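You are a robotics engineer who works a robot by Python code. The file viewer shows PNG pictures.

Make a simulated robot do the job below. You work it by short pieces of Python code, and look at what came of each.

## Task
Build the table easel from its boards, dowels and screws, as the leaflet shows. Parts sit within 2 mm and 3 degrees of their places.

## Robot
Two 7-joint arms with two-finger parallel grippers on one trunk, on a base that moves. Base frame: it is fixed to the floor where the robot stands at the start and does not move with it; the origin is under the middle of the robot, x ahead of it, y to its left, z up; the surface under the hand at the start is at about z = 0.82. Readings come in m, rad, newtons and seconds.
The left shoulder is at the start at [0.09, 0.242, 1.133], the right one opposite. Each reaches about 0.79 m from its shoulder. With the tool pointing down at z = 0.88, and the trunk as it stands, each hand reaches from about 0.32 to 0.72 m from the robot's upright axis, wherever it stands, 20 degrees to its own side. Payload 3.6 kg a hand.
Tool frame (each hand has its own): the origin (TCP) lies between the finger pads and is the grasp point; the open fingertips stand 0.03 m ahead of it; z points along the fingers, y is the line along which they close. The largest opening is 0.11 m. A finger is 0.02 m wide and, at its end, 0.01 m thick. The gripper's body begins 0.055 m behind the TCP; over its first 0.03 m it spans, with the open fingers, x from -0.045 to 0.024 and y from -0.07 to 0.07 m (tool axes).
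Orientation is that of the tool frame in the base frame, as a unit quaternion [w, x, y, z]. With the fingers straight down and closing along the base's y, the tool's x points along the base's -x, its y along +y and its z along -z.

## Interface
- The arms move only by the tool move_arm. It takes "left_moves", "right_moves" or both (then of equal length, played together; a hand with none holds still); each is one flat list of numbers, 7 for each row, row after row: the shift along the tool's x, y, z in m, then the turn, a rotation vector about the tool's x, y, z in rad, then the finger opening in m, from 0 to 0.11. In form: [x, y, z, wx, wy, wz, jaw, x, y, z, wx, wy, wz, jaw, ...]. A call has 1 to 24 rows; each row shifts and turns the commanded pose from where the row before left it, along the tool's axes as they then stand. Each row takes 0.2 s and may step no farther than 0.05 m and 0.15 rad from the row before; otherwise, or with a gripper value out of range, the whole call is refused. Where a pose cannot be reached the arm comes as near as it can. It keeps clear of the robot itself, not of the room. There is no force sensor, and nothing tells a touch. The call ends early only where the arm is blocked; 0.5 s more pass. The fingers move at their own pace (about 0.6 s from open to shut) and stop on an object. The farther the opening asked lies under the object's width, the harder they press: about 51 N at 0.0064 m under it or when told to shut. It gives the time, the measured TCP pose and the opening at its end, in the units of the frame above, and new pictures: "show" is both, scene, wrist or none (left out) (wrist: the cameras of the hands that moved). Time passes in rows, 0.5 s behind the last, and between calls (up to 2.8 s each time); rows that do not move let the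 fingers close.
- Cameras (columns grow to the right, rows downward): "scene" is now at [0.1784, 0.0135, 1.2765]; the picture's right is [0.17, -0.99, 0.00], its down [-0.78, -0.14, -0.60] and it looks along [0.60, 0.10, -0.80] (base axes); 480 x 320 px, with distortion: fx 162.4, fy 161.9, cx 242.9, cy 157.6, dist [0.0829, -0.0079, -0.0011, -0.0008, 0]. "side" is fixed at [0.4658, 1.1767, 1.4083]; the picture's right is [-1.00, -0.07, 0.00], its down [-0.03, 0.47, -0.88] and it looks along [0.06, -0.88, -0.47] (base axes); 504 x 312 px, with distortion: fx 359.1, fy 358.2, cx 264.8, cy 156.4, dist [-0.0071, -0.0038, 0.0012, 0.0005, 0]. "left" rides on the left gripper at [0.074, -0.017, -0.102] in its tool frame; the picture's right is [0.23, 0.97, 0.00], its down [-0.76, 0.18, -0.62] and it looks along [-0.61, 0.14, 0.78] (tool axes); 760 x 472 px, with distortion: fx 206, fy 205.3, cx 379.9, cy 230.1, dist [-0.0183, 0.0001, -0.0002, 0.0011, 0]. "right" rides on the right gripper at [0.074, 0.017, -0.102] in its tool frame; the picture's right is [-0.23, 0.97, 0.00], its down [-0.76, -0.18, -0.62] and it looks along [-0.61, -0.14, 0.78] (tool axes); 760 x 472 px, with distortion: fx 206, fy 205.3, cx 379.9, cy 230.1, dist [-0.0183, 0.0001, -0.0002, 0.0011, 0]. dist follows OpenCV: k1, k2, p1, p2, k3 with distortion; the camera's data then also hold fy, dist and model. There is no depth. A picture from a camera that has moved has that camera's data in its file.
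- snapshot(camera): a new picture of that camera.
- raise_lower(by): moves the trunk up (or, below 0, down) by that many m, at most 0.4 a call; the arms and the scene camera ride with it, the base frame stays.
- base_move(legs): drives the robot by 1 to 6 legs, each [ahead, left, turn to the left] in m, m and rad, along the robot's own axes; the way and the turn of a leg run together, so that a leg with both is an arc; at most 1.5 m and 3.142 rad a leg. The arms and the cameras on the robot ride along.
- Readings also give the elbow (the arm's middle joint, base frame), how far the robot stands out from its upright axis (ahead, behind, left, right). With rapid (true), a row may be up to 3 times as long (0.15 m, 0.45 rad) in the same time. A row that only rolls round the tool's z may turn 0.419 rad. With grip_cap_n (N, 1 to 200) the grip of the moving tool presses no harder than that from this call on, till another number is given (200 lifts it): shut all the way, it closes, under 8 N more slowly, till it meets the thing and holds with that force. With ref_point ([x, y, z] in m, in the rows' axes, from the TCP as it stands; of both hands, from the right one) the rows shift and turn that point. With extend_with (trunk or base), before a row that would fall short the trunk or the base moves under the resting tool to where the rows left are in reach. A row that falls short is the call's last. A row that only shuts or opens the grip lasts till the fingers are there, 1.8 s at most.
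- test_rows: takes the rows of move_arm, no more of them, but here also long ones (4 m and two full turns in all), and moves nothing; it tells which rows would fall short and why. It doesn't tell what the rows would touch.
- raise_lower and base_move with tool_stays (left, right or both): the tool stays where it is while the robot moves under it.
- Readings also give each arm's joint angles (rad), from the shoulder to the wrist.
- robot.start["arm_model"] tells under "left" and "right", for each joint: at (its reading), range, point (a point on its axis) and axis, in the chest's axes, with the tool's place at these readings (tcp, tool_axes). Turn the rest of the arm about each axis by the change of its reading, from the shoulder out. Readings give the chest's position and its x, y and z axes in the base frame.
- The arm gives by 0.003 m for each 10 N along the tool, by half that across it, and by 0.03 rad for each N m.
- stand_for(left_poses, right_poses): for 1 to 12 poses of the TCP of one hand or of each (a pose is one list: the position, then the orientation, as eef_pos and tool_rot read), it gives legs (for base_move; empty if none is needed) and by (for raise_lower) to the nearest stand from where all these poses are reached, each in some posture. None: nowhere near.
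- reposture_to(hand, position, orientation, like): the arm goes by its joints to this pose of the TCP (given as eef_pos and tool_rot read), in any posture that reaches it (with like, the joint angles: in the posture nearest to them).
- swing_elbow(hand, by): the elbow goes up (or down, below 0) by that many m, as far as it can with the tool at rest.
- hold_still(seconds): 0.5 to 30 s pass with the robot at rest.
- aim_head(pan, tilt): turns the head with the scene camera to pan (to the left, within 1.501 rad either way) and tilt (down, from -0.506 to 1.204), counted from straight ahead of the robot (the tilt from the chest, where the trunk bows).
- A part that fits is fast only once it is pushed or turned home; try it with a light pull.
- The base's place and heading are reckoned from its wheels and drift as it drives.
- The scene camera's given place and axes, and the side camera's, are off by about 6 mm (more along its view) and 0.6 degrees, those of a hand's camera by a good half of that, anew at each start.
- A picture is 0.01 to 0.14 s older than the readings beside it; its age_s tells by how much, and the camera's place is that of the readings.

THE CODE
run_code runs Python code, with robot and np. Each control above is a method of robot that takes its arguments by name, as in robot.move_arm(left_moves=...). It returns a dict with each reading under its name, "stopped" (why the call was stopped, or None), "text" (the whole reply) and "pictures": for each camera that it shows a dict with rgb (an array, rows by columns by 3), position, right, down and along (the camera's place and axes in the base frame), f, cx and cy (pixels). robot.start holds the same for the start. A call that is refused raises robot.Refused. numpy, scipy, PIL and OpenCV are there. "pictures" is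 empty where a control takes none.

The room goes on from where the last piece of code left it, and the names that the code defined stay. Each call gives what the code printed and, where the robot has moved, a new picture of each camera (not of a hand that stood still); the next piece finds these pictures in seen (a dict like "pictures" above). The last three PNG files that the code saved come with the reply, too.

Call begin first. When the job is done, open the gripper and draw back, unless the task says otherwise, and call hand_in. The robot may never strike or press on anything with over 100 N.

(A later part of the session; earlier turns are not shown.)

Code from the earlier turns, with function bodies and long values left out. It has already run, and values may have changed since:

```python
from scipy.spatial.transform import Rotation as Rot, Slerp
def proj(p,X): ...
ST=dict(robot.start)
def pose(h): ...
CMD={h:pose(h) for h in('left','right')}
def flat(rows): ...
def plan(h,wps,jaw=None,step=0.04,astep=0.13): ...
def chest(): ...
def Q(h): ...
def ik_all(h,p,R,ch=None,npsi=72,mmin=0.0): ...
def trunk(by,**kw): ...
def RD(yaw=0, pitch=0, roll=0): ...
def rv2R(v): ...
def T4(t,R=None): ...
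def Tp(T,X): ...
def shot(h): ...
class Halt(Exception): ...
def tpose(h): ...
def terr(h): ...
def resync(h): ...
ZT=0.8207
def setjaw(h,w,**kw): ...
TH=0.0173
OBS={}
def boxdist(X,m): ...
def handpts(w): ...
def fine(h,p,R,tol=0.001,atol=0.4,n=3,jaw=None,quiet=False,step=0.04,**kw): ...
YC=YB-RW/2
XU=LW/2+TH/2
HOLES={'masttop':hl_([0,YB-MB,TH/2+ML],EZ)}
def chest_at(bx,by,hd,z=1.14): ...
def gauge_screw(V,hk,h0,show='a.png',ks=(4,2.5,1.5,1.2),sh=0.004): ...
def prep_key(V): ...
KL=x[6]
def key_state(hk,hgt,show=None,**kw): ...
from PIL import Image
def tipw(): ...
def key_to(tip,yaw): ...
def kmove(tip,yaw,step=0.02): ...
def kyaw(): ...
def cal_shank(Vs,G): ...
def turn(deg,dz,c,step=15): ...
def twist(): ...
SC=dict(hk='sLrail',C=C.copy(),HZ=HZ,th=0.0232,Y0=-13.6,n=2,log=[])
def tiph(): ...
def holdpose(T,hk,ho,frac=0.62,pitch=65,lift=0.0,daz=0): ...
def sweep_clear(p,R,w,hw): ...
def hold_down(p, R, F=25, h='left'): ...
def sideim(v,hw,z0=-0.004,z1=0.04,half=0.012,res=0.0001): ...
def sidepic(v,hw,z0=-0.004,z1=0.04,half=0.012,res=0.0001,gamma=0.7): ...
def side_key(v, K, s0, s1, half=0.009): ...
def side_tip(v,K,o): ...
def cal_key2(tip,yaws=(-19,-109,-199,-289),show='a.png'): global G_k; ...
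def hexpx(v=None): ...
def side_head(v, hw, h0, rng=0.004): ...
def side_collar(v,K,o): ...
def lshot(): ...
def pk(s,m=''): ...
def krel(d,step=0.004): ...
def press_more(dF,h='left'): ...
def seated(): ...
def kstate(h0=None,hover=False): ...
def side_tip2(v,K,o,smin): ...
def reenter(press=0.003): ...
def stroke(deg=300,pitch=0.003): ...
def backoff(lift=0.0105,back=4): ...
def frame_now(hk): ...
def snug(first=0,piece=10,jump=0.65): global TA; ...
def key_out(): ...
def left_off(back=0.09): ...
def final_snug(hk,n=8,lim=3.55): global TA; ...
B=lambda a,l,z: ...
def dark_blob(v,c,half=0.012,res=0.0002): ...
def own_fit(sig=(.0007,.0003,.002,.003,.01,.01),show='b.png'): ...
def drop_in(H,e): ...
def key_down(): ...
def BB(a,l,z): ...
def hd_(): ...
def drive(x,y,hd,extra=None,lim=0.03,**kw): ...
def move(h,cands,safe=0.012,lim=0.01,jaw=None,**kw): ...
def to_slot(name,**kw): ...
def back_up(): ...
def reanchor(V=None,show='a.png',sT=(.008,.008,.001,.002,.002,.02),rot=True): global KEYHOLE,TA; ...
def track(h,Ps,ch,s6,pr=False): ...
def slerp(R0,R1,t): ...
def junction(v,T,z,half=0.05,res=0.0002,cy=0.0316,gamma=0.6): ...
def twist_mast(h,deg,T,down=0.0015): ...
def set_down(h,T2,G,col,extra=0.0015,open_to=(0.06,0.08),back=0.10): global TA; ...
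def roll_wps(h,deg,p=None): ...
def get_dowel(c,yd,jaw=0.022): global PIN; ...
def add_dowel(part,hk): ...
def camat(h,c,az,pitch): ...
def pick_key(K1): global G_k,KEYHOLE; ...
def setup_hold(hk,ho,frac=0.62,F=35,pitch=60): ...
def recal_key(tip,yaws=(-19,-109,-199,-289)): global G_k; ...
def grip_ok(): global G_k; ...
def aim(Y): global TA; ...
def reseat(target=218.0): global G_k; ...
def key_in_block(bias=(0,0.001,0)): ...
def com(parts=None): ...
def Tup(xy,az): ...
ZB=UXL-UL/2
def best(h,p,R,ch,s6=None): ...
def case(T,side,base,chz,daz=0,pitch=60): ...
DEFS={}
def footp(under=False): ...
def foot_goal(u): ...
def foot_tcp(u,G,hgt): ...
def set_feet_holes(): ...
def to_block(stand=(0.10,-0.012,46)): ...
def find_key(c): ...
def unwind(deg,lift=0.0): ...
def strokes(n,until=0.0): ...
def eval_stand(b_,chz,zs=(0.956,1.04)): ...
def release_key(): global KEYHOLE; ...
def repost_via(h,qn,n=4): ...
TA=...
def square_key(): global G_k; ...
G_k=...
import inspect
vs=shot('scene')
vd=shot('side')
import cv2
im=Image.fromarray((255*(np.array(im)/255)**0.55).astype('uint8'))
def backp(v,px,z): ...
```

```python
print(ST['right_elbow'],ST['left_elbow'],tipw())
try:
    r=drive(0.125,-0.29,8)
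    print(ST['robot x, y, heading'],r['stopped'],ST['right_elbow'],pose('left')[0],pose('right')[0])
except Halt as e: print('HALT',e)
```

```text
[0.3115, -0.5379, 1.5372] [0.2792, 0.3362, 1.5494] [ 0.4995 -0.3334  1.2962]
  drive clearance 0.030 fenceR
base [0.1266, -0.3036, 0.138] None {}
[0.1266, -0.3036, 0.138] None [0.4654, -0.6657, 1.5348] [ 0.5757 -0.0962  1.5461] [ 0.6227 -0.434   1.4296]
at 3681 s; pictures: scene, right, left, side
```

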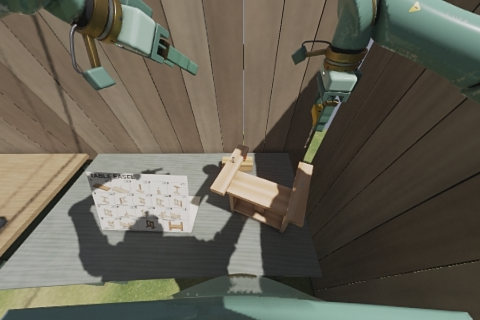

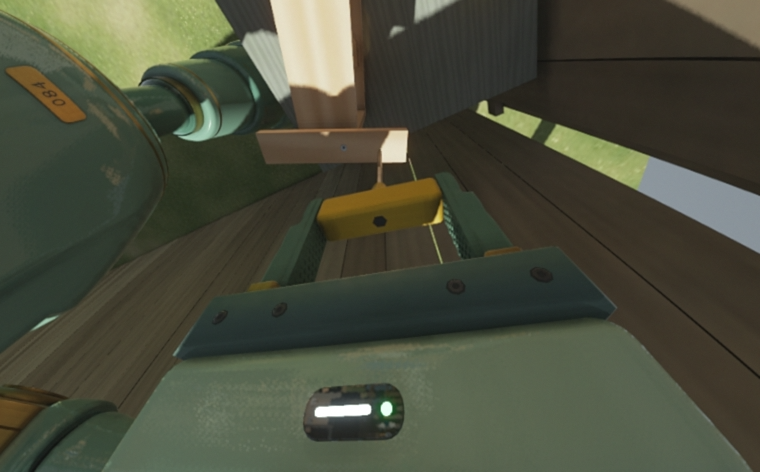

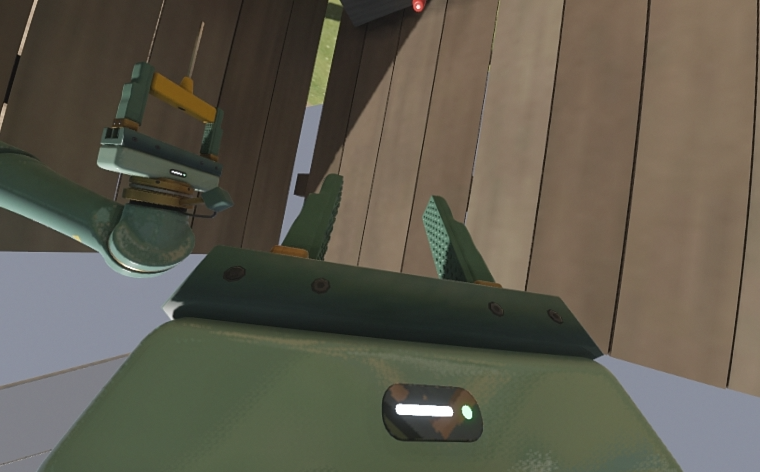

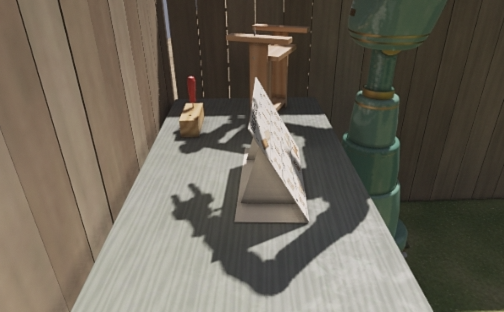

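```python
def armX(h,p,R,elb,w,ch):
    H=handpts(w);X=p+H[:,:3]@R.T;r=H[:,3];lab=['hand']*len(X);W=p-0.19*R[:,2];S=ch[0]+ch[1]@np.array([0.0194,0.2417*(1 if h=='left' else -1),0]);t=np.linspace(0,1,12)[:,None]
    return np.vstack([X,elb+t*(W-elb),S+t*(elb-S)]),np.r_[r,[0.05]*11,0.06,[0.058]*12],lab+['fore']*12+['upper']*12
def gapLR(L,R_):
    D=np.linalg.norm(L[0][:,None]-R_[0][None],axis=2)-L[1][:,None]-R_[1][None];i,j=np.unravel_index(D.argmin(),D.shape);return round(float(D[i,j]),3),L[2][i],R_[2][j]
def gapnow(): 
    ch=chest();return gapLR(*[armX(h,*pose(h),np.array(ST[h+'_elbow']),ST[h+'_width'],ch) for h in('left','right')])
print('now',gapnow(),Q('left'),Q('right'))
az=np.degrees(np.arctan2(TA[1,1],TA[0,1]));hw=Tp(TA,HOLES['sR'][1]);cH=Tp(TA,[-XU,YC,ZB-TH]);print(az,hw,cH)
bs_=(0.1266,-0.3036,7.9)
for chz in (1.43,1.47,1.52):
  ch=chest_at(*bs_,chz)
  Rs=[]
  for hz in(0.003,0.04):
    for y in range(-4,-330,-40):
        pr,Rr=key_to(hw+[0,0,hz],y);b=best('right',pr,Rr,ch,1)
        if b is not None: Rs.append((armX('right',pr,Rr,b[2],0.085,ch),b[0],y,hz))
  print('chest',chz,'right ok',len(Rs),'min margin',min(x[1] for x in Rs).round(2))
  for daz,pit in[(0,56),(-10,56),(-20,56),(0,65),(-15,65),(10,56)]:
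    RH=RD(az+daz,pit);pH=cH-RH@[0.008,0,0.03];b=best('left',pH,RH,ch,-1)
    if b is None: print('  ',daz,pit,'none');continue
    L=armX('left',pH,RH,b[2],0,ch);g=min((gapLR(L,x[0])+(x[2],x[3]) for x in Rs));print('  ',daz,pit,'m %.2f'%b[0],'elb',b[2].round(2),g)
```

```text
now (0.187, 'hand', 'hand') [ 1.627  0.874 -1.131  2.056  1.772 -1.484  1.042] [ 1.585  0.646 -1.286  1.59  -2.442  2.37  -1.337]
-14.498206042516346 [ 0.6197 -0.185   1.1803] [ 0.538  -0.4338  1.181 ]
Traceback (most recent call last):
  File "code445", line 18, in <module>
    print('chest',chz,'right ok',len(Rs),'min margin',min(x[1] for x in Rs).round(2))
                                                      ^^^^^^^^^^^^^^^^^^^^^^^^^^^
AttributeError: 'float' object has no attribute 'round'
at 3681 s; pictures: none, as the robot has not moved
```

```python
for chz in (1.43,1.47,1.52):
  ch=chest_at(*bs_,chz)
  Rs=[]
  for hz in(0.003,0.04):
    for y in range(-4,-330,-40):
        pr,Rr=key_to(hw+[0,0,hz],y);b=best('right',pr,Rr,ch,1)
        if b is not None: Rs.append((armX('right',pr,Rr,b[2],0.085,ch),b[0],y,hz,b[2]))
  print('chest',chz,'right ok',len(Rs),'min margin %.2f'%min(x[1] for x in Rs),Rs[4][4].round(2))
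  for daz,pit in[(0,56),(-10,56),(-20,56),(0,65),(-15,65),(10,56)]:
    RH=RD(az+daz,pit);pH=cH-RH@[0.008,0,0.03];b=best('left',pH,RH,ch,-1)
    if b is None: print('  ',daz,pit,'none');continue
    L=armX('left',pH,RH,b[2],0,ch);g=min((gapLR(L,x[0])+(x[2],x[3]) for x in Rs));print('  ',daz,pit,'m %.2f'%b[0],'elb',b[2].round(2),g)
print(RD(0,56))
```

```text
chest 1.43 right ok 18 min margin 0.18 [ 0.47 -0.43  1.47]
   0 56 m 0.24 elb [ 0.39 -0.1   1.29] (0.025, 'fore', 'upper', -324, 0.003)
   -10 56 m 0.34 elb [ 0.4  -0.07  1.3 ] (0.039, 'fore', 'upper', -324, 0.003)
   -20 56 m 0.43 elb [ 0.4  -0.04  1.3 ] (0.052, 'fore', 'upper', -324, 0.003)
   0 65 m 0.27 elb [ 0.36 -0.1   1.24] (0.057, 'fore', 'upper', -324, 0.003)
   -15 65 m 0.42 elb [ 0.37 -0.05  1.25] (0.077, 'fore', 'upper', -324, 0.003)
   10 56 m 0.15 elb [ 0.38 -0.13  1.28] (0.015, 'fore', 'upper', -324, 0.003)
chest 1.47 right ok 18 min margin 0.16 [ 0.47 -0.43  1.49]
   0 56 m 0.26 elb [ 0.35 -0.1   1.27] (0.048, 'fore', 'upper', -324, 0.003)
   -10 56 m 0.35 elb [ 0.36 -0.07  1.28] (0.059, 'fore', 'upper', -324, 0.003)
   -20 56 m 0.43 elb [ 0.37 -0.05  1.29] (0.069, 'fore', 'upper', -324, 0.003)
   0 65 m 0.28 elb [ 0.34 -0.1   1.25] (0.079, 'fore', 'upper', -324, 0.003)
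   -15 65 m 0.43 elb [ 0.35 -0.05  1.26] (0.097, 'fore', 'upper', -324, 0.003)
   10 56 m 0.16 elb [ 0.35 -0.13  1.27] (0.038, 'fore', 'upper', -324, 0.003)
chest 1.52 right ok 18 min margin 0.11 [ 0.47 -0.44  1.51]
   0 56 m 0.27 elb [ 0.33 -0.1   1.3 ] (0.015, 'fore', 'upper', -324, 0.003)
   -10 56 m 0.36 elb [ 0.34 -0.07  1.3 ] (0.016, 'fore', 'upper', -324, 0.003)
   -20 56 m 0.44 elb [ 0.35 -0.05  1.31] (0.02, 'fore', 'upper', -324, 0.003)
   0 65 m 0.29 elb [ 0.32 -0.1   1.28] (0.049, 'fore', 'upper', -324, 0.003)
   -15 65 m 0.43 elb [ 0.33 -0.05  1.29] (0.052, 'fore', 'upper', -324, 0.003)
   10 56 m 0.17 elb [ 0.32 -0.13  1.3 ] (0.016, 'fore', 'upper', -324, 0.003)
[[-0.5592  0.      0.829 ]
 [ 0.      1.      0.    ]
 [-0.829   0.     -0.5592]]
at 3681 s; pictures: none, as the robot has not moved
```

```python
try:
    trunk(1.47-ST['chest position'][2],tool_stays='right');resync('left');resync('right');print(tipw(),pose('left')[0])
    setjaw('left',0.0) if 'h' in inspect.signature(setjaw).parameters else None
    move('left',[[(np.array([0.50,-0.10,1.42]),RD(-20,56)),(np.array([0.45,-0.20,1.33]),RD(-14,56)),(np.array([0.43,-0.29,1.29]),RD(-14,56))]],safe=0.02,lim=0.015)
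    print(gapnow())
    reanchor()
except Halt as e: print('HALT',e)
```

```text
chest [0.131, -0.3, 1.4713] [-0.583, 0.18] None {}
[ 0.6228 -0.4342  1.2967] [ 0.5741 -0.0958  1.4912]
left hand would fall short: row 4, 5, 6, 7, 8, 9, 10 (row 4: joint 4 at its end (1 is at the shoulder); short by 0.038 m and 0.035
HALT no way
at 3684 s; pictures: scene, left, side
```

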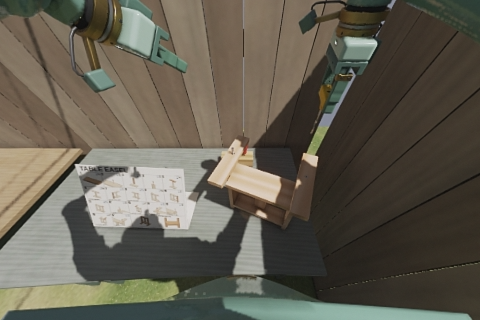

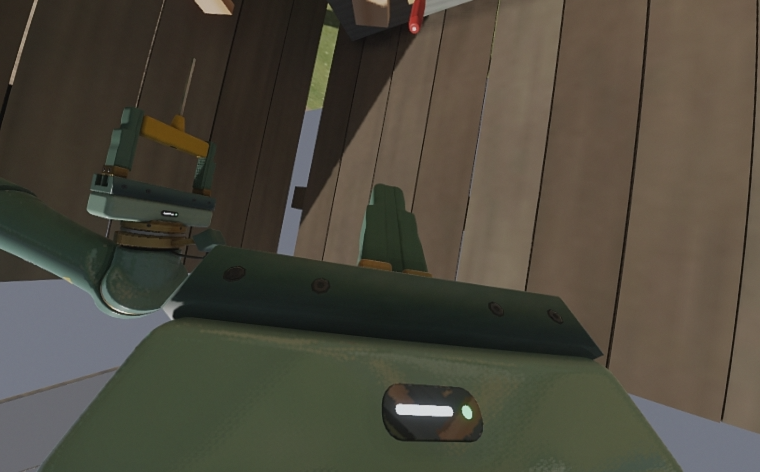

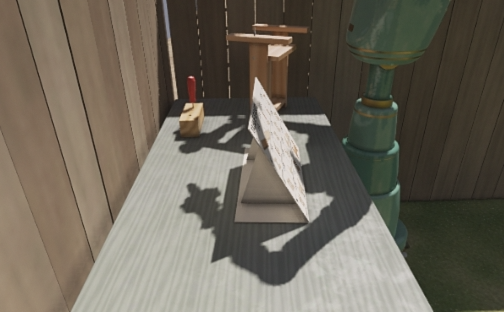

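```python
def interp_wps(h,wps,n=4):
    p0,R0=CMD[h];out=[]
    for p1,R1 in wps:
        for t in np.arange(1,n+1)/n: out.append((p0+t*(p1-p0),R0@rv2R(t*Rot.from_matrix(R0.T@R1).as_rotvec())))
        p0,R0=p1,R1
    return out
def rightX():
    X,r,l=armX('right',*pose('right'),np.array(ST['right_elbow']),ST['right_width'],chest());K=T4(*pose('right'))@G_k
    return np.vstack([X,[Tp(K,[0,0,-s]) for s in np.linspace(0,KL,8)]]),np.r_[r,[0.008]*8],l+['key']*8
def gap_path(h,wps,other,s6):
    q=np.array(Q(h));ch=chest()
    for p,R in interp_wps(h,wps,3):
        o=[x for x in ik_all(h,p,R,ch,npsi=48) if x[1][5]*s6>0]
        if not o: print(p.round(3),'none');continue
        b=min(o,key=lambda x:np.linalg.norm(x[1]-q)-0.8*min(x[0],0.5));q=b[1];A=armX(h,p,R,b[2],ST[h+'_width'],ch)
        cl=min((float((np.min([boxdist(A[0],m) for m in bs if m[0]=='box'],0)-A[1]).min()),k) for k,bs in OBS.items())
        print(p.round(3),'m %.2f'%b[0],q.round(1),'elb',b[2].round(2),gapLR(A,other),'obs %.3f %s'%cl)
RH=RD(az,56);pH=cH-RH@[0.008,0,0.03]
wps=[(np.array([0.57,-0.17,1.38]),RD(-25,56)),(np.array([0.53,-0.30,1.30]),RD(-20,56)),(np.array([0.49,-0.40,1.26]),RD(-15,56))]
gap_path('left',wps+[(pH+[0,0,0.015],RH),(pH,RH)],rightX(),-1)
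print(robot.test_rows(left_moves=flat(plan('left',wps)))['text'][:300])
```

```text
[ 0.573 -0.121  1.454] m 0.36 [ 1.5  0.8 -1.1  2.2  1.6 -1.5  1.2] elb [0.32 0.18 1.46] (0.174, 'hand', 'hand') obs 0.225 sR
[ 0.571 -0.145  1.417] m 0.30 [ 1.4  0.8 -1.1  2.2  1.4 -1.5  1.2] elb [0.33 0.17 1.43] (0.163, 'hand', 'hand') obs 0.185 sR
[ 0.57 -0.17  1.38] m 0.27 [ 1.2  0.7 -1.1  2.2  1.2 -1.5  1.3] elb [0.33 0.16 1.4 ] (0.161, 'hand', 'hand') obs 0.148 sR
[ 0.557 -0.213  1.353] m 0.25 [ 1.2  0.6 -1.2  2.3  1.1 -1.6  1.5] elb [0.36 0.12 1.37] (0.152, 'hand', 'hand') obs 0.126 sR
[ 0.543 -0.257  1.327] m 0.28 [ 1.1  0.4 -1.2  2.2  0.9 -1.8  1.6] elb [0.37 0.07 1.34] (0.13, 'hand', 'hand') obs 0.123 sR
[ 0.53 -0.3   1.3 ] m 0.34 [ 1.   0.2 -1.3  2.2  0.8 -1.9  1.7] elb [0.37 0.02 1.3 ] (0.113, 'hand', 'hand') obs 0.130 asm
[ 0.517 -0.333  1.287] m 0.40 [ 0.9  0.1 -1.3  2.1  0.8 -2.   1.8] elb [ 0.37 -0.01  1.29] (0.109, 'hand', 'key') obs 0.097 asm
[ 0.503 -0.367  1.273] m 0.40 [ 0.9 -0.  -1.4  2.   0.7 -2.1  1.8] elb [ 0.36 -0.05  1.27] (0.102, 'hand', 'key') obs 0.070 asm
[ 0.49 -0.4   1.26] m 0.29 [ 0.8 -0.1 -1.4  1.9  0.6 -2.1  1.8] elb [ 0.34 -0.09  1.26] (0.108, 'hand', 'key') obs 0.053 asm
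[ 0.499 -0.41   1.246] m 0.28 [ 0.9 -0.1 -1.5  1.9  0.6 -2.   1.9] elb [ 0.36 -0.09  1.27] (0.104, 'hand', 'key') obs 0.040 asm
[ 0.509 -0.419  1.233] m 0.26 [ 0.8 -0.1 -1.5  1.8  0.5 -1.9  1.8] elb [ 0.35 -0.1   1.27] (0.103, 'hand', 'key') obs 0.026 asm
[ 0.518 -0.429  1.219] m 0.23 [ 0.8 -0.2 -1.5  1.7  0.5 -1.9  1.8] elb [ 0.34 -0.11  1.26] (0.105, 'hand', 'key') obs 0.013 asm
[ 0.518 -0.429  1.214] m 0.24 [ 0.8 -0.2 -1.5  1.7  0.5 -1.8  1.8] elb [ 0.34 -0.11  1.26] (0.108, 'hand', 'key') obs 0.008 asm
[ 0.518 -0.429  1.209] m 0.24 [ 0.8 -0.2 -1.5  1.7  0.4 -1.8  1.8] elb [ 0.34 -0.11  1.26] (0.112, 'hand', 'key') obs 0.003 asm
[ 0.518 -0.429  1.204] m 0.24 [ 0.8 -0.2 -1.5  1.7  0.4 -1.8  1.8] elb [ 0.34 -0.11  1.25] (0.116, 'hand', 'key') obs -0.002 asm
every row is in reach
at 3684 s; pictures: scene, side
```

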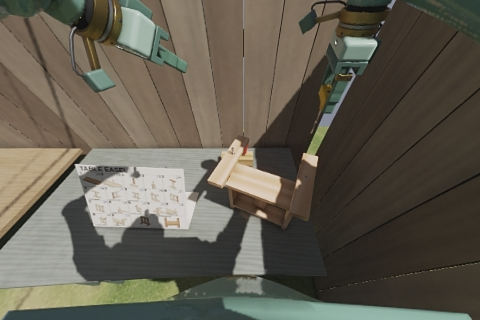

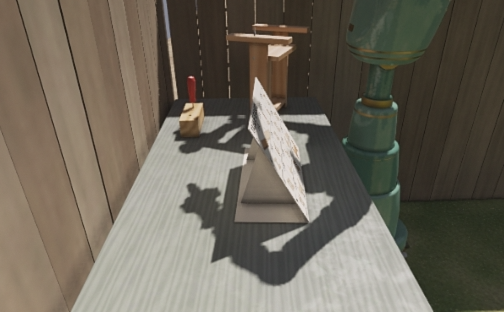

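```python
try:
    move('left',[wps],safe=0.02,lim=0.02)
    print(gapnow())
    reanchor()
    az=np.degrees(np.arctan2(TA[1,1],TA[0,1]));hw=Tp(TA,HOLES['sR'][1]);cH=Tp(TA,[-XU,YC,ZB-TH]);print(az,hw,cH)
    RH=RD(az,56);pH=cH-RH@[0.008,0,0.03]
    H=handpts(0);X=pH+H[:,:3]@RH.T;d=np.min([boxdist(X,m) for m in OBS['asm'] if m[0]=='box'],0)-H[:,3]
    for i in np.argsort(d)[:14]: print(H[i].round(3),round(d[i],4))
except Halt as e: print('HALT',e)
```

```text
ok, clearance 0.053
left at [ 0.4897 -0.3996  1.2612] [ 0.922 -0.099 -1.48   1.946  0.731 -2.124  1.969] elb [0.3653, -0.0831, 1.2843] clear 0.110 asm w 0.0
(0.128, 'hand', 'hand')
 fit: pts [(320, 337), (316, 358)] med px 0.15
  frame [ 1.9 -9.7 -0.2] [ 0.09 -0.01  0.01] sd [0.3 0.3 0.3]
  shift [ 1.9 -9.6  0. ] turn 0.01
-14.49030976240721 [ 0.6214 -0.1944  1.1809] [ 0.5398 -0.4433  1.1818]
[0.01 0.01 0.03 0.  ] -0.0013
[0.01 0.   0.03 0.  ] -0.0013
[0.01 0.   0.03 0.  ] -0.0013
[ 0.01 -0.01  0.03  0.  ] -0.0013
[0.01 0.01 0.01 0.  ] 0.0099
[0.01 0.   0.01 0.  ] 0.0099
[0.01 0.   0.01 0.  ] 0.0099
[ 0.01 -0.01  0.01  0.  ] 0.0099
[ 0.074  0.    -0.112  0.032] 0.0103
[-0.01  0.01  0.03  0.  ] 0.0152
[-0.01  0.    0.03  0.  ] 0.0152
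[-0.01  0.    0.03  0.  ] 0.0152
[-0.01 -0.01  0.03  0.  ] 0.0152
[ 0.01  0.02 -0.01  0.  ] 0.021
at 3688 s; pictures: scene, left, side, a.png
```

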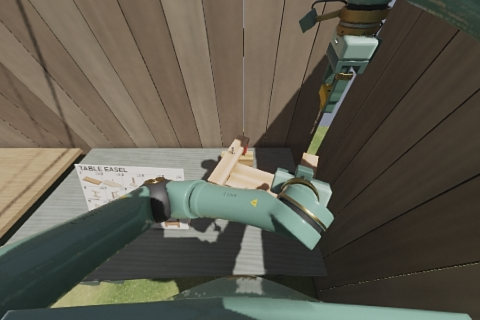

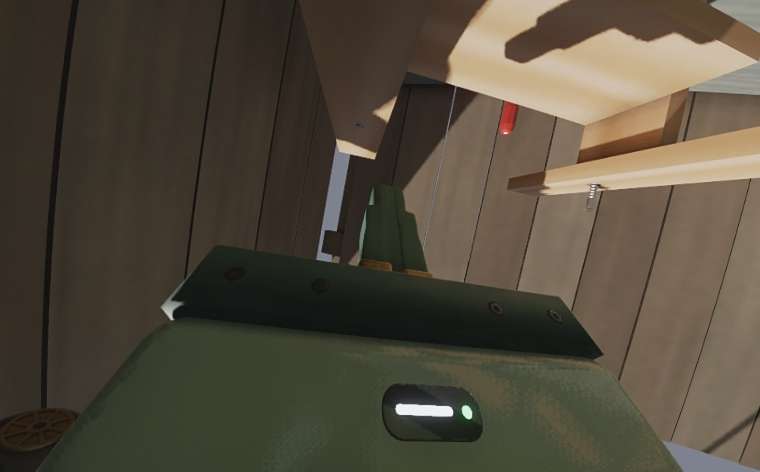

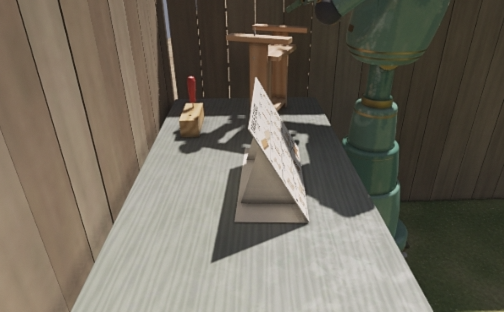

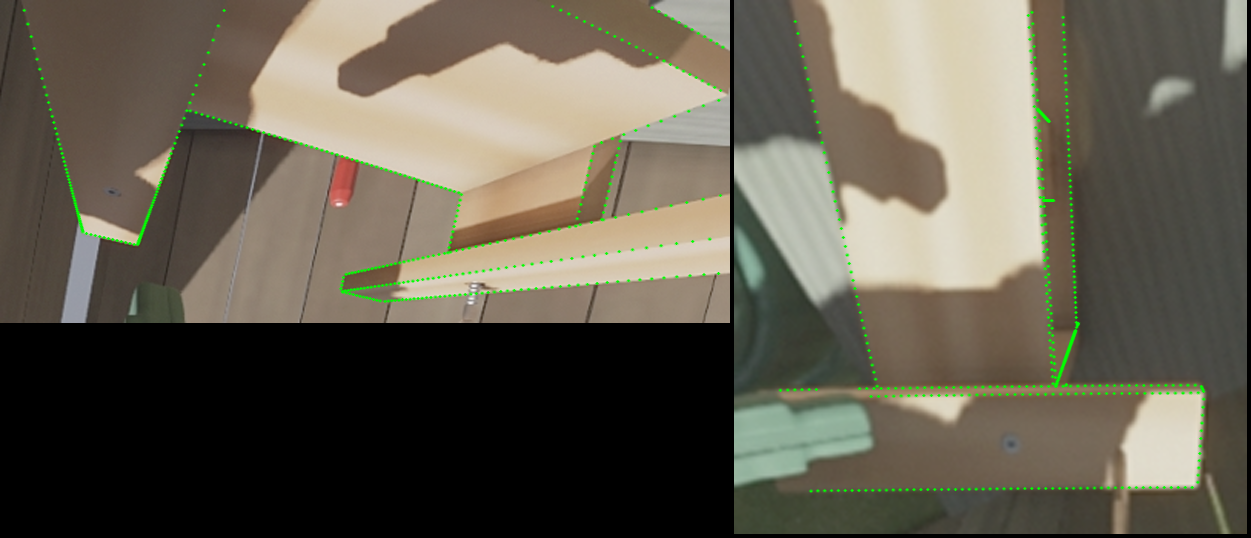

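```python
print(kyaw(),tipw(),Q('right'),ST['right_elbow'],ST['right_width']);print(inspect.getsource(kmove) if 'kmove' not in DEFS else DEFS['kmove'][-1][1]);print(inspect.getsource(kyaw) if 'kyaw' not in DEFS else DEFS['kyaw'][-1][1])
def leftX(): return armX('left',*pose('left'),np.array(ST['left_elbow']),ST['left_width'],chest())
wr=[key_to([0.62,-0.32,1.29],kyaw()),key_to(hw+[0,0,0.10],kyaw())]
gap_path('right',wr,leftX(),1)
print(robot.test_rows(right_moves=flat(plan('right',wr)))['text'][:300])
```

```text
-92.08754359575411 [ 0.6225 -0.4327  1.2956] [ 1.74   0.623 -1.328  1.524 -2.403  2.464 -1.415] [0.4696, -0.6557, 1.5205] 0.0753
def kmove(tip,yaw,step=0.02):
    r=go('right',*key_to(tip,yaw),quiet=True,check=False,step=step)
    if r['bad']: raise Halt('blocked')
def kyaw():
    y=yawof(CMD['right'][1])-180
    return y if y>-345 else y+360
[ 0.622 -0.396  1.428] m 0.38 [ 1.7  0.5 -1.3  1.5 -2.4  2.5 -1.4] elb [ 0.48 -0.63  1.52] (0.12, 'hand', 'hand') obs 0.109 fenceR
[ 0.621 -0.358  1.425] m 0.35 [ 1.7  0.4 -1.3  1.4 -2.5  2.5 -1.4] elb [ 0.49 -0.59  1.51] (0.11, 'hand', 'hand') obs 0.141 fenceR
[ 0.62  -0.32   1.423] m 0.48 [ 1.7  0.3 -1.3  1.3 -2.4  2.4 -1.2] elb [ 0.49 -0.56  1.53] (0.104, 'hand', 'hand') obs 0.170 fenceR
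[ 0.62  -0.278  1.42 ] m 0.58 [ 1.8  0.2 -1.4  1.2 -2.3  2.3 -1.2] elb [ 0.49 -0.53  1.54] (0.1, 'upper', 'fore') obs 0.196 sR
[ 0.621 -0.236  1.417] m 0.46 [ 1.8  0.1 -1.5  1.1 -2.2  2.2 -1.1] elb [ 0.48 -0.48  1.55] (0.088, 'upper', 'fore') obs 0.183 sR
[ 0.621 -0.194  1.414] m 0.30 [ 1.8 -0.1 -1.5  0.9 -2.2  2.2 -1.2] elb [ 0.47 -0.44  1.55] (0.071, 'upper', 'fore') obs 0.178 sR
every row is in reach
at 3688 s; pictures: scene, side
```

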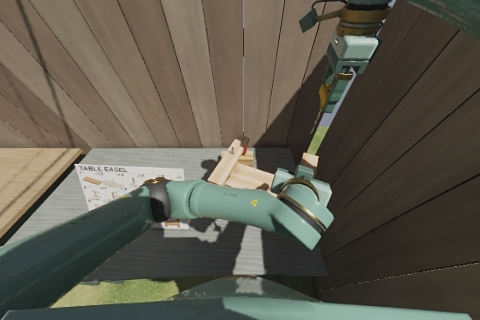

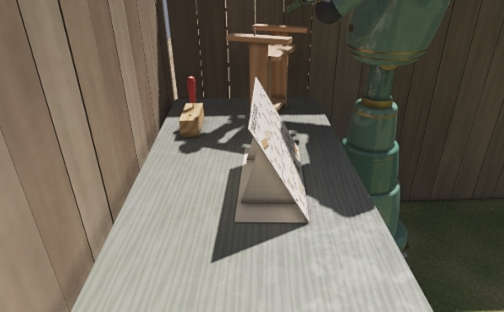

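```python
try:
    fine('left',pH+[0,0,0.018],RH,step=0.02)
    move('right',[wr],safe=0.02,lim=0.02)
    print(gapnow(),grip_ok(),ST['chest position'])
    print(robot.test_rows(right_moves=flat([[0,0,0,0,0,-0.2,0.07]]*8))['text'][:300])
    print(robot.test_rows(right_moves=flat([[0,0,0,0,0,0.2,0.07]]*21))['text'][:300])
except Halt as e: print('HALT',e)
```

```text
near {'asm': (0.017, 'hand', [0.52, -0.44, 1.22])}
left fine err [-0.4  1.4 -0.4] 0.33 deg iters 2
ok, clearance 0.066
right at [ 0.6231 -0.1971  1.4094] [ 1.778 -0.099 -1.424  0.857 -2.307  2.251 -1.223] elb [0.472, -0.4364, 1.5347] clear 0.241 fenceR w 0.0753
(0.08, 'fore', 'upper') True [0.1317, -0.3018, 1.4697]
every row is in reach
every row is in reach
at 3693 s; pictures: scene, right, left, side
```

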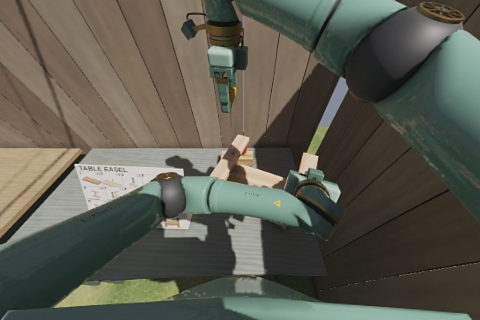

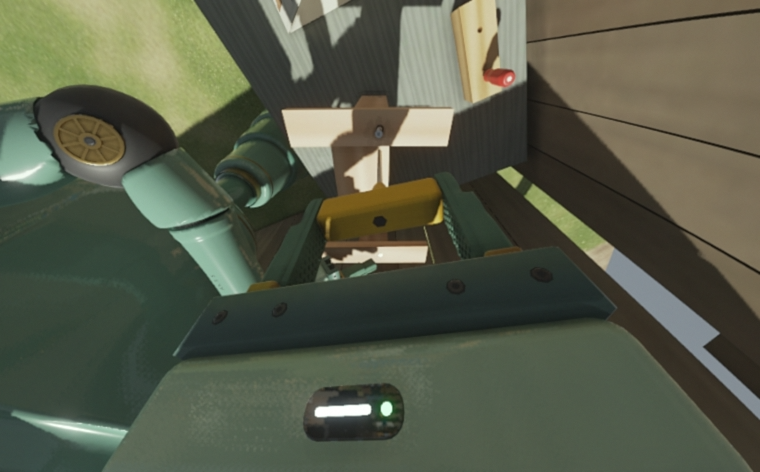

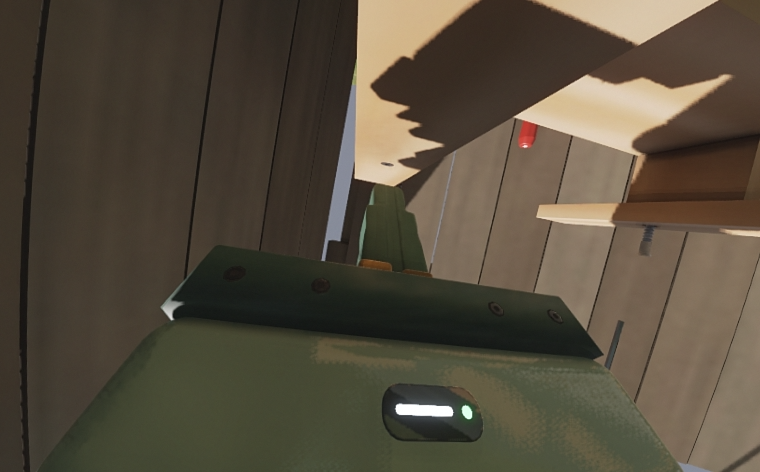

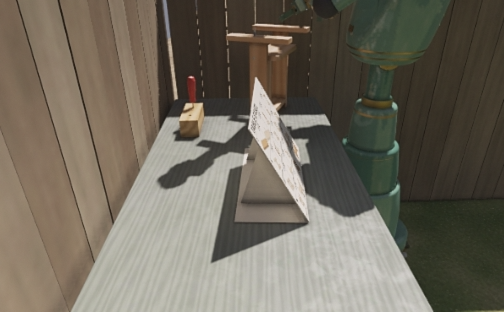

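```python
try:
    TA,y=frame_now('sR');az=y;cH=Tp(TA,[-XU,YC,ZB-TH]);hw=Tp(TA,HOLES['sR'][1]);print(az,cH,hw,'lean',np.degrees(np.arccos(abs(TA[2,2]))))
    pH2=cH-RH@[0.008,0,0.03];print('hand err vs new',((tpose('left')[0]-pH2)*1000).round(1))
    fine('left',pH2+[0,0,0.012],RH,step=0.02,check=False);pH=pH2
    hold_down(pH,RH,F=30)
    for i in range(3): v=lshot()
    TA,y=frame_now('sR');hw=Tp(TA,HOLES['sR'][1]);print(y,hw)
    kmove(hw+[0,0,0.048],kyaw());v=lshot()
    Image.fromarray(sidepic(v,hw,z0=-0.01,z1=0.15,res=0.0002)).save('a.png');print(gapnow())
except Halt as e: print('HALT',e)
```

```text
-14.394854180902536 [ 0.5417 -0.4433  1.1812] [ 0.623  -0.1944  1.1804] lean 0.04121089082909458
hand err vs new [-3.1  1.3 18.5]
  near {'asm': (0.01, 'hand', [0.52, -0.44, 1.22])}
Traceback (most recent call last):
  File "code452", line 4, in <module>
    fine('left',pH2+[0,0,0.012],RH,step=0.02,check=False);pH=pH2
    ~~~~^^^^^^^^^^^^^^^^^^^^^^^^^^^^^^^^^^^^^^^^^^^^^^^^^
  File "code48", line 69, in fine
    goto(h,p,R,jaw,quiet=True,step=step,**kw)
    ~~~~^^^^^^^^^^^^^^^^^^^^^^^^^^^^^^^^^^^^^
  File "code60", line 11, in goto
    r=path(h,wps,jaw,check=False,**kw)
TypeError: path() got multiple values for keyword argument 'check'
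at 3693 s; pictures: scene, side
```

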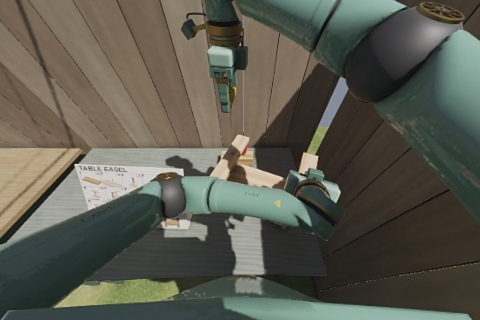

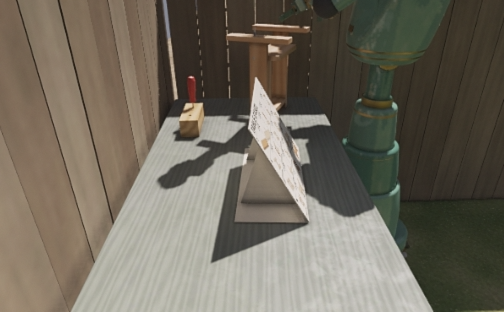

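```python
try:
    fine('left',pH2+[0,0,0.012],RH,step=0.02);pH=pH2
    hold_down(pH,RH,F=30)
    for i in range(3): v=lshot()
    TA,y=frame_now('sR');hw=Tp(TA,HOLES['sR'][1]);print(y,hw)
    kmove(hw+[0,0,0.048],kyaw());v=lshot()
    Image.fromarray(sidepic(v,hw,z0=-0.01,z1=0.15,res=0.0002)).save('a.png');print(gapnow())
except Halt as e: print('HALT',e)
```

```text
near {'asm': (0.01, 'hand', [0.52, -0.44, 1.22])}
left fine err [ 0.9 -0.7  0.7] 0.18 deg iters 2
  hold: z above nominal 0.6 mm, lag [-2.  -0.1  6. ] F~32
-14.514073016848975 [ 0.6226 -0.1945  1.1803]
(0.076, 'fore', 'upper')
at 3699 s; pictures: scene, right, left, side, a.png
```

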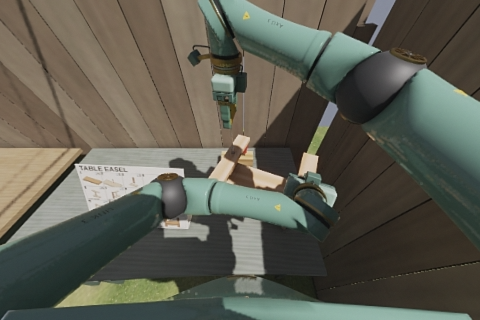

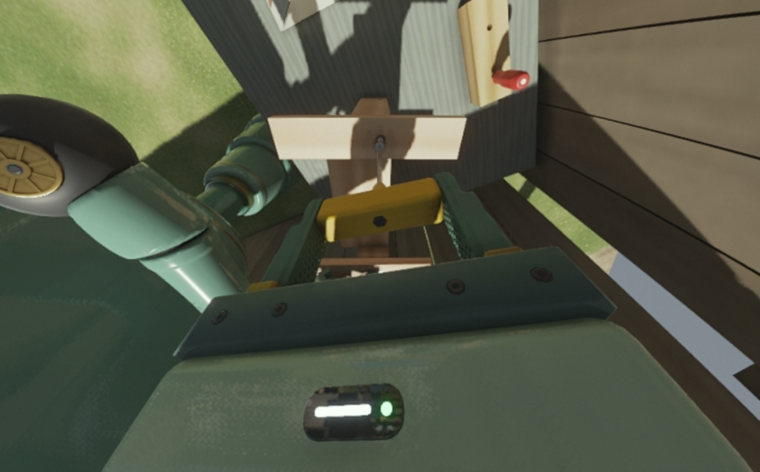

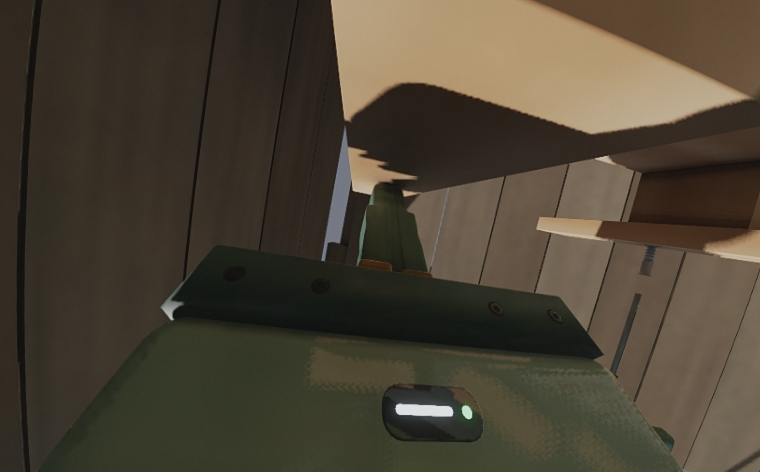

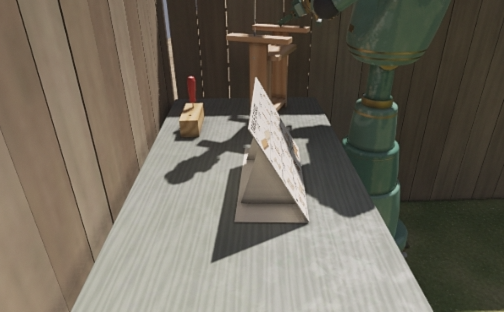

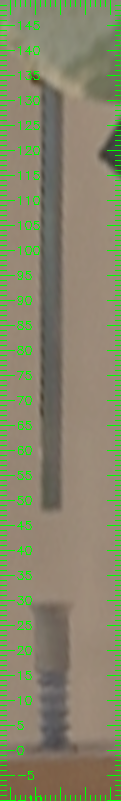

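```python
for i in range(3):
    v=lshot();print(side_head(v,hw,0.029,0.002))
Image.fromarray(sidepic(v,hw,z0=-0.005,z1=0.06,res=0.0001)).save('a.png')
```

```text
(np.float64(0.02949999999999993), np.float64(-0.0017999999999999995))
(np.float64(0.029399999999999926), np.float64(-0.0017999999999999995))
(np.float64(0.029399999999999926), np.float64(-0.0015999999999999994))
at 3699 s; pictures: a.png
```

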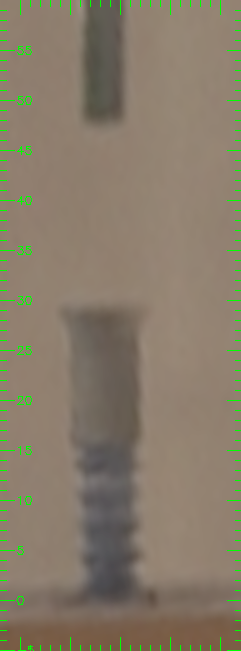

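```python
try:
    recal_key(hw+[0,0,0.048]);print(gapnow(),Q('right'),terr('left'))
    unwind(-4-kyaw());kmove(hw+[0,0,0.048],-4);print(gapnow(),Q('right'),hexpx(),SC['hex'],terr('left'))
except Halt as e: print('HALT',e)
```

```text
offs [-0.25 -0.6   1.65  0.3 ] sol [ 1.05 -0.02  0.28] res [-0.43  0.42 -0.42  0.42]
  tip dz [1.1 0.2 2.2 1. ]
  offs [-0.35 -0.5   1.55  0.25] sol [1.02 0.04 0.24] res [-0.36  0.36 -0.36  0.36]
tip [  0.4   0.1 132.1] top [0.1 0.1 3.9]
(0.074, 'fore', 'upper') [ 1.644 -0.08  -1.351  0.935 -2.438  2.232  2.257] (array([-1.4, -0.2,  5.2]), array([-0.38, -1.  , -0.03]))
(0.104, 'fore', 'upper') [ 1.862 -0.08  -1.792  0.941 -1.799  1.874 -2.543] [379.3133 220.9639] [379.3247 221.0649] (array([-1.4, -0.4,  5.2]), array([-0.37, -1.  , -0.08]))
at 3715 s; pictures: scene, right, side, a.png
```

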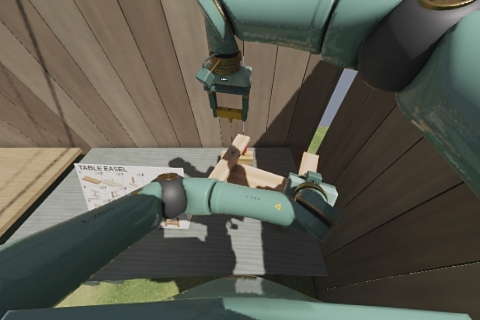

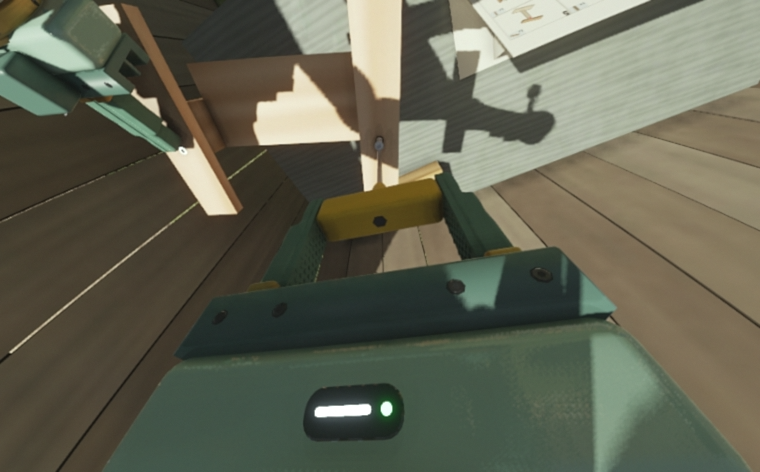

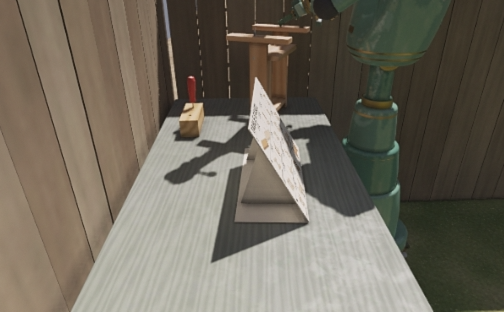

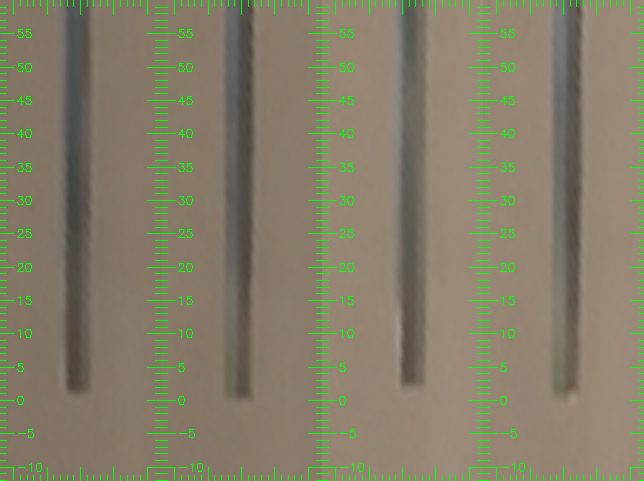

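```python
try:
    TA,y=frame_now('sR');hw=Tp(TA,HOLES['sR'][1])
    SC.update(hk='sR',HZ=hw[2],C=hw[:2]+SC['off'],hg=0.029,ims=[],n=0,out=True,Y0=-4,b3=np.zeros(3),collar=True,zb=0,nz=0,hex=hexpx())
    print({k:SC[k] for k in SC if k!='ims'})
    kmove(np.r_[SC['C'],SC['HZ']+0.034],-4,step=0.008)
    for i in range(2):
        k=kstate(hover=True);pk(k,'hover');s=key_state('sR',0.029,helper=None,show='b.png');print('key_state off',(s['off']*1000).round(1),'tiph %.1f hgt %.1f'%(s['tiph']*1000,s['hgt']*1000),s['hw'],'u',k['u'])
    Image.fromarray(sidepic(kstate.v,hw,z0=-0.005,z1=0.135,res=0.00015)).save('a.png')
except Halt as e: print('HALT',e)
```

```text
{'hk': 'sR', 'C': array([ 0.6218, -0.1937]), 'HZ': np.float64(1.1804728795923438), 'th': np.float64(0.012228872370360728), 'Y0': -4, 'n': 0, 'log': [{'hw': array([ 0.5597, -0.41  ,  1.0821]), 'tip': array([ 0.56  , -0.4105,  1.0987]), 'tiph': np.float64(0.016593786998701843), 'off': array([ 0.0002, -0.0005]), 'hgt': np.float64(0.020776538573172132), 'lag': array([0.0004, 0.0004, 0.0018]), 'yaw': np.float64(-13.164426278515576)}, {'hw': array([ 0.5594, -0.4091,  1.0819]), 'tip': array([ 0.5587, -0.4089,  1.097 ]), 'tiph': np.float64(0.015084340202882851), 'off': array([-0.0007,  0.0002]), 'hgt': np.float64(0.018257944599536106), 'lag': array([-0.0003,  0.0015,  0.0023]), 'yaw': np.float64(-13.294258739264126)}, {'hw': array([ 0.559 , -0.409 ,  1.0821]), 'tip': array([ 0.5617, -0.4095,  1.0991]), 'tiph': np.float64(0.017067214064387937), 'off': array([ 0.0027, -0.0006]), 'hgt': np.float64(0.01893717590646709), 'lag': array([-0.0002,  0.0015,  0.0064]), 'yaw': np.float64(-13.400365049418944)}, {'hw': array([ 0.5586, -0.4091,  1.0822]), 'tip': array([ 0.5588, -0.4094,  1.0966]), 'tiph': np.float64(0.014371301954711146),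 'off': array([ 0.0002, -0.0003]), 'hgt': np.float64(0.01713371346706272), 'lag': array([-0.001 ,  0.0019,  0.0031]), 'yaw': np.float64(-13.527585505057687)}, {'hw': array([ 0.5574, -0.408 ,  1.0824]), 'tip': array([ 0.5577, -0.4083,  1.0949]), 'tiph': np.float64(0.012508171501223408), 'off': array([ 0.0003, -0.0003]), 'hgt': np.float64(0.01608611269856398), 'lag': array([0.    , 0.0021, 0.0027]), 'yaw': np.float64(-13.890458734868872)}], 'bias': array([0.0008, 0.0019]), 'out': True, 'tw': np.float64(1.673932828913554), 'hg': 0.029, 'hex': array([379.3625, 221.1   ]), 'b3': array([0., 0., 0.]), 'off': array([ 0.    , -0.0002]), 'fr': (array([ 0.5506, -0.3837]), np.float64(-14.166482160063042)), 'ymax': 4, 'cu': np.float64(-0.2942380032432), 'cp': array([ 0.551 , -0.3841,  1.1774]), 'collar': True, 'zb': 0, 'nz': 0}
hover head 29.0 c -0.4 depth -4.6 du 0.4 lag [-2.   0.5 -0.2] twist -0.13
key_state off [-2.5  1. ] tiph 33.3 hgt 28.0 [ 0.6224 -0.1943  1.1811] u [ 0.7318 -0.6815]
hover head 29.0 c -0.4 depth -4.5 du 0.4 lag [-2.   0.5 -0.2] twist -0.13
key_state off [-2.5  1. ] tiph 33.3 hgt 28.0 [ 0.6225 -0.1943  1.1811] u [ 0.7318 -0.6815]
at 3715 s; pictures: scene, right, side, b.png, a.png
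```

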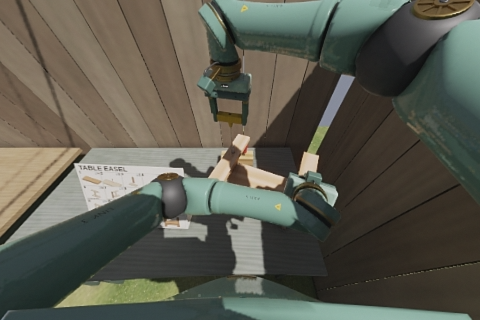

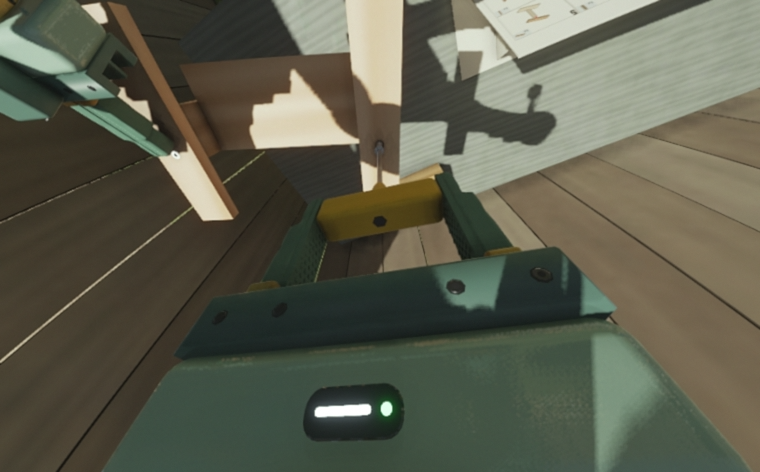

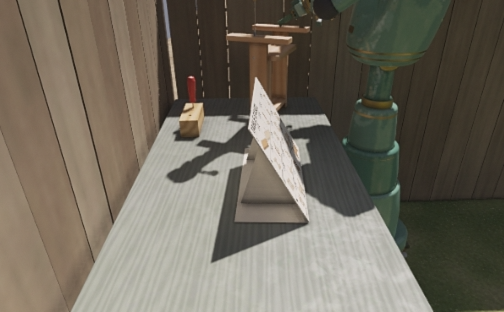

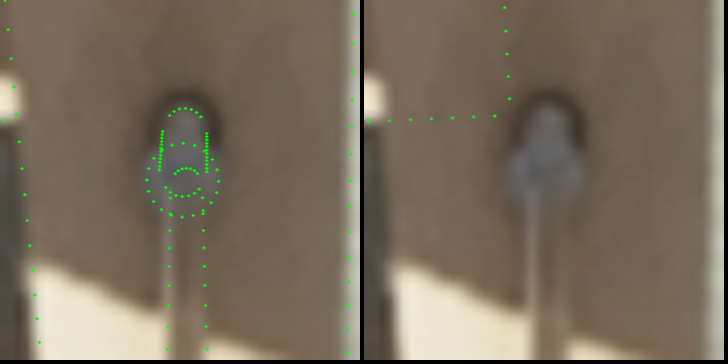

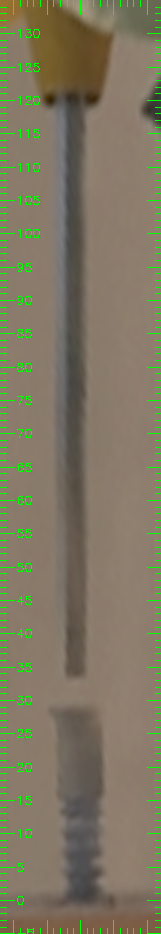

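```python
try:
    V=[]
    for y in(-184,-94,-4):
        kmove(np.r_[SC['C'],SC['HZ']+0.052],kyaw(),step=0.02);unwind(y-kyaw());v=shot('right');V.append(v)
    V=V[::-1]+[lshot()];prep_key(V)
    gauge_screw(V,'sR',0.029);A=gauge_screw.TA;hole=Tp(A,HOLES['sR'][1]);print('top',gauge_screw.top,'hole',hole,'diff',((gauge_screw.top-hole)*1000).round(1))
    print(gapnow(),terr('left'))
except Halt as e: print('HALT',e)
```

```text
screw sR height 28.6 tilt [1.4 1. ] off [ 1.1 -0.2] frame [ 1.  -0.7 -0.4] 0.1
top [ 0.621  -0.1941  1.2087] hole [ 0.6227 -0.1942  1.1801] diff [-1.7  0.1 28.6]
(0.103, 'fore', 'upper') (array([-1.4, -0.1,  5.2]), array([-0.37, -1.01, -0.02]))
at 3724 s; pictures: scene, right, side, a.png
```

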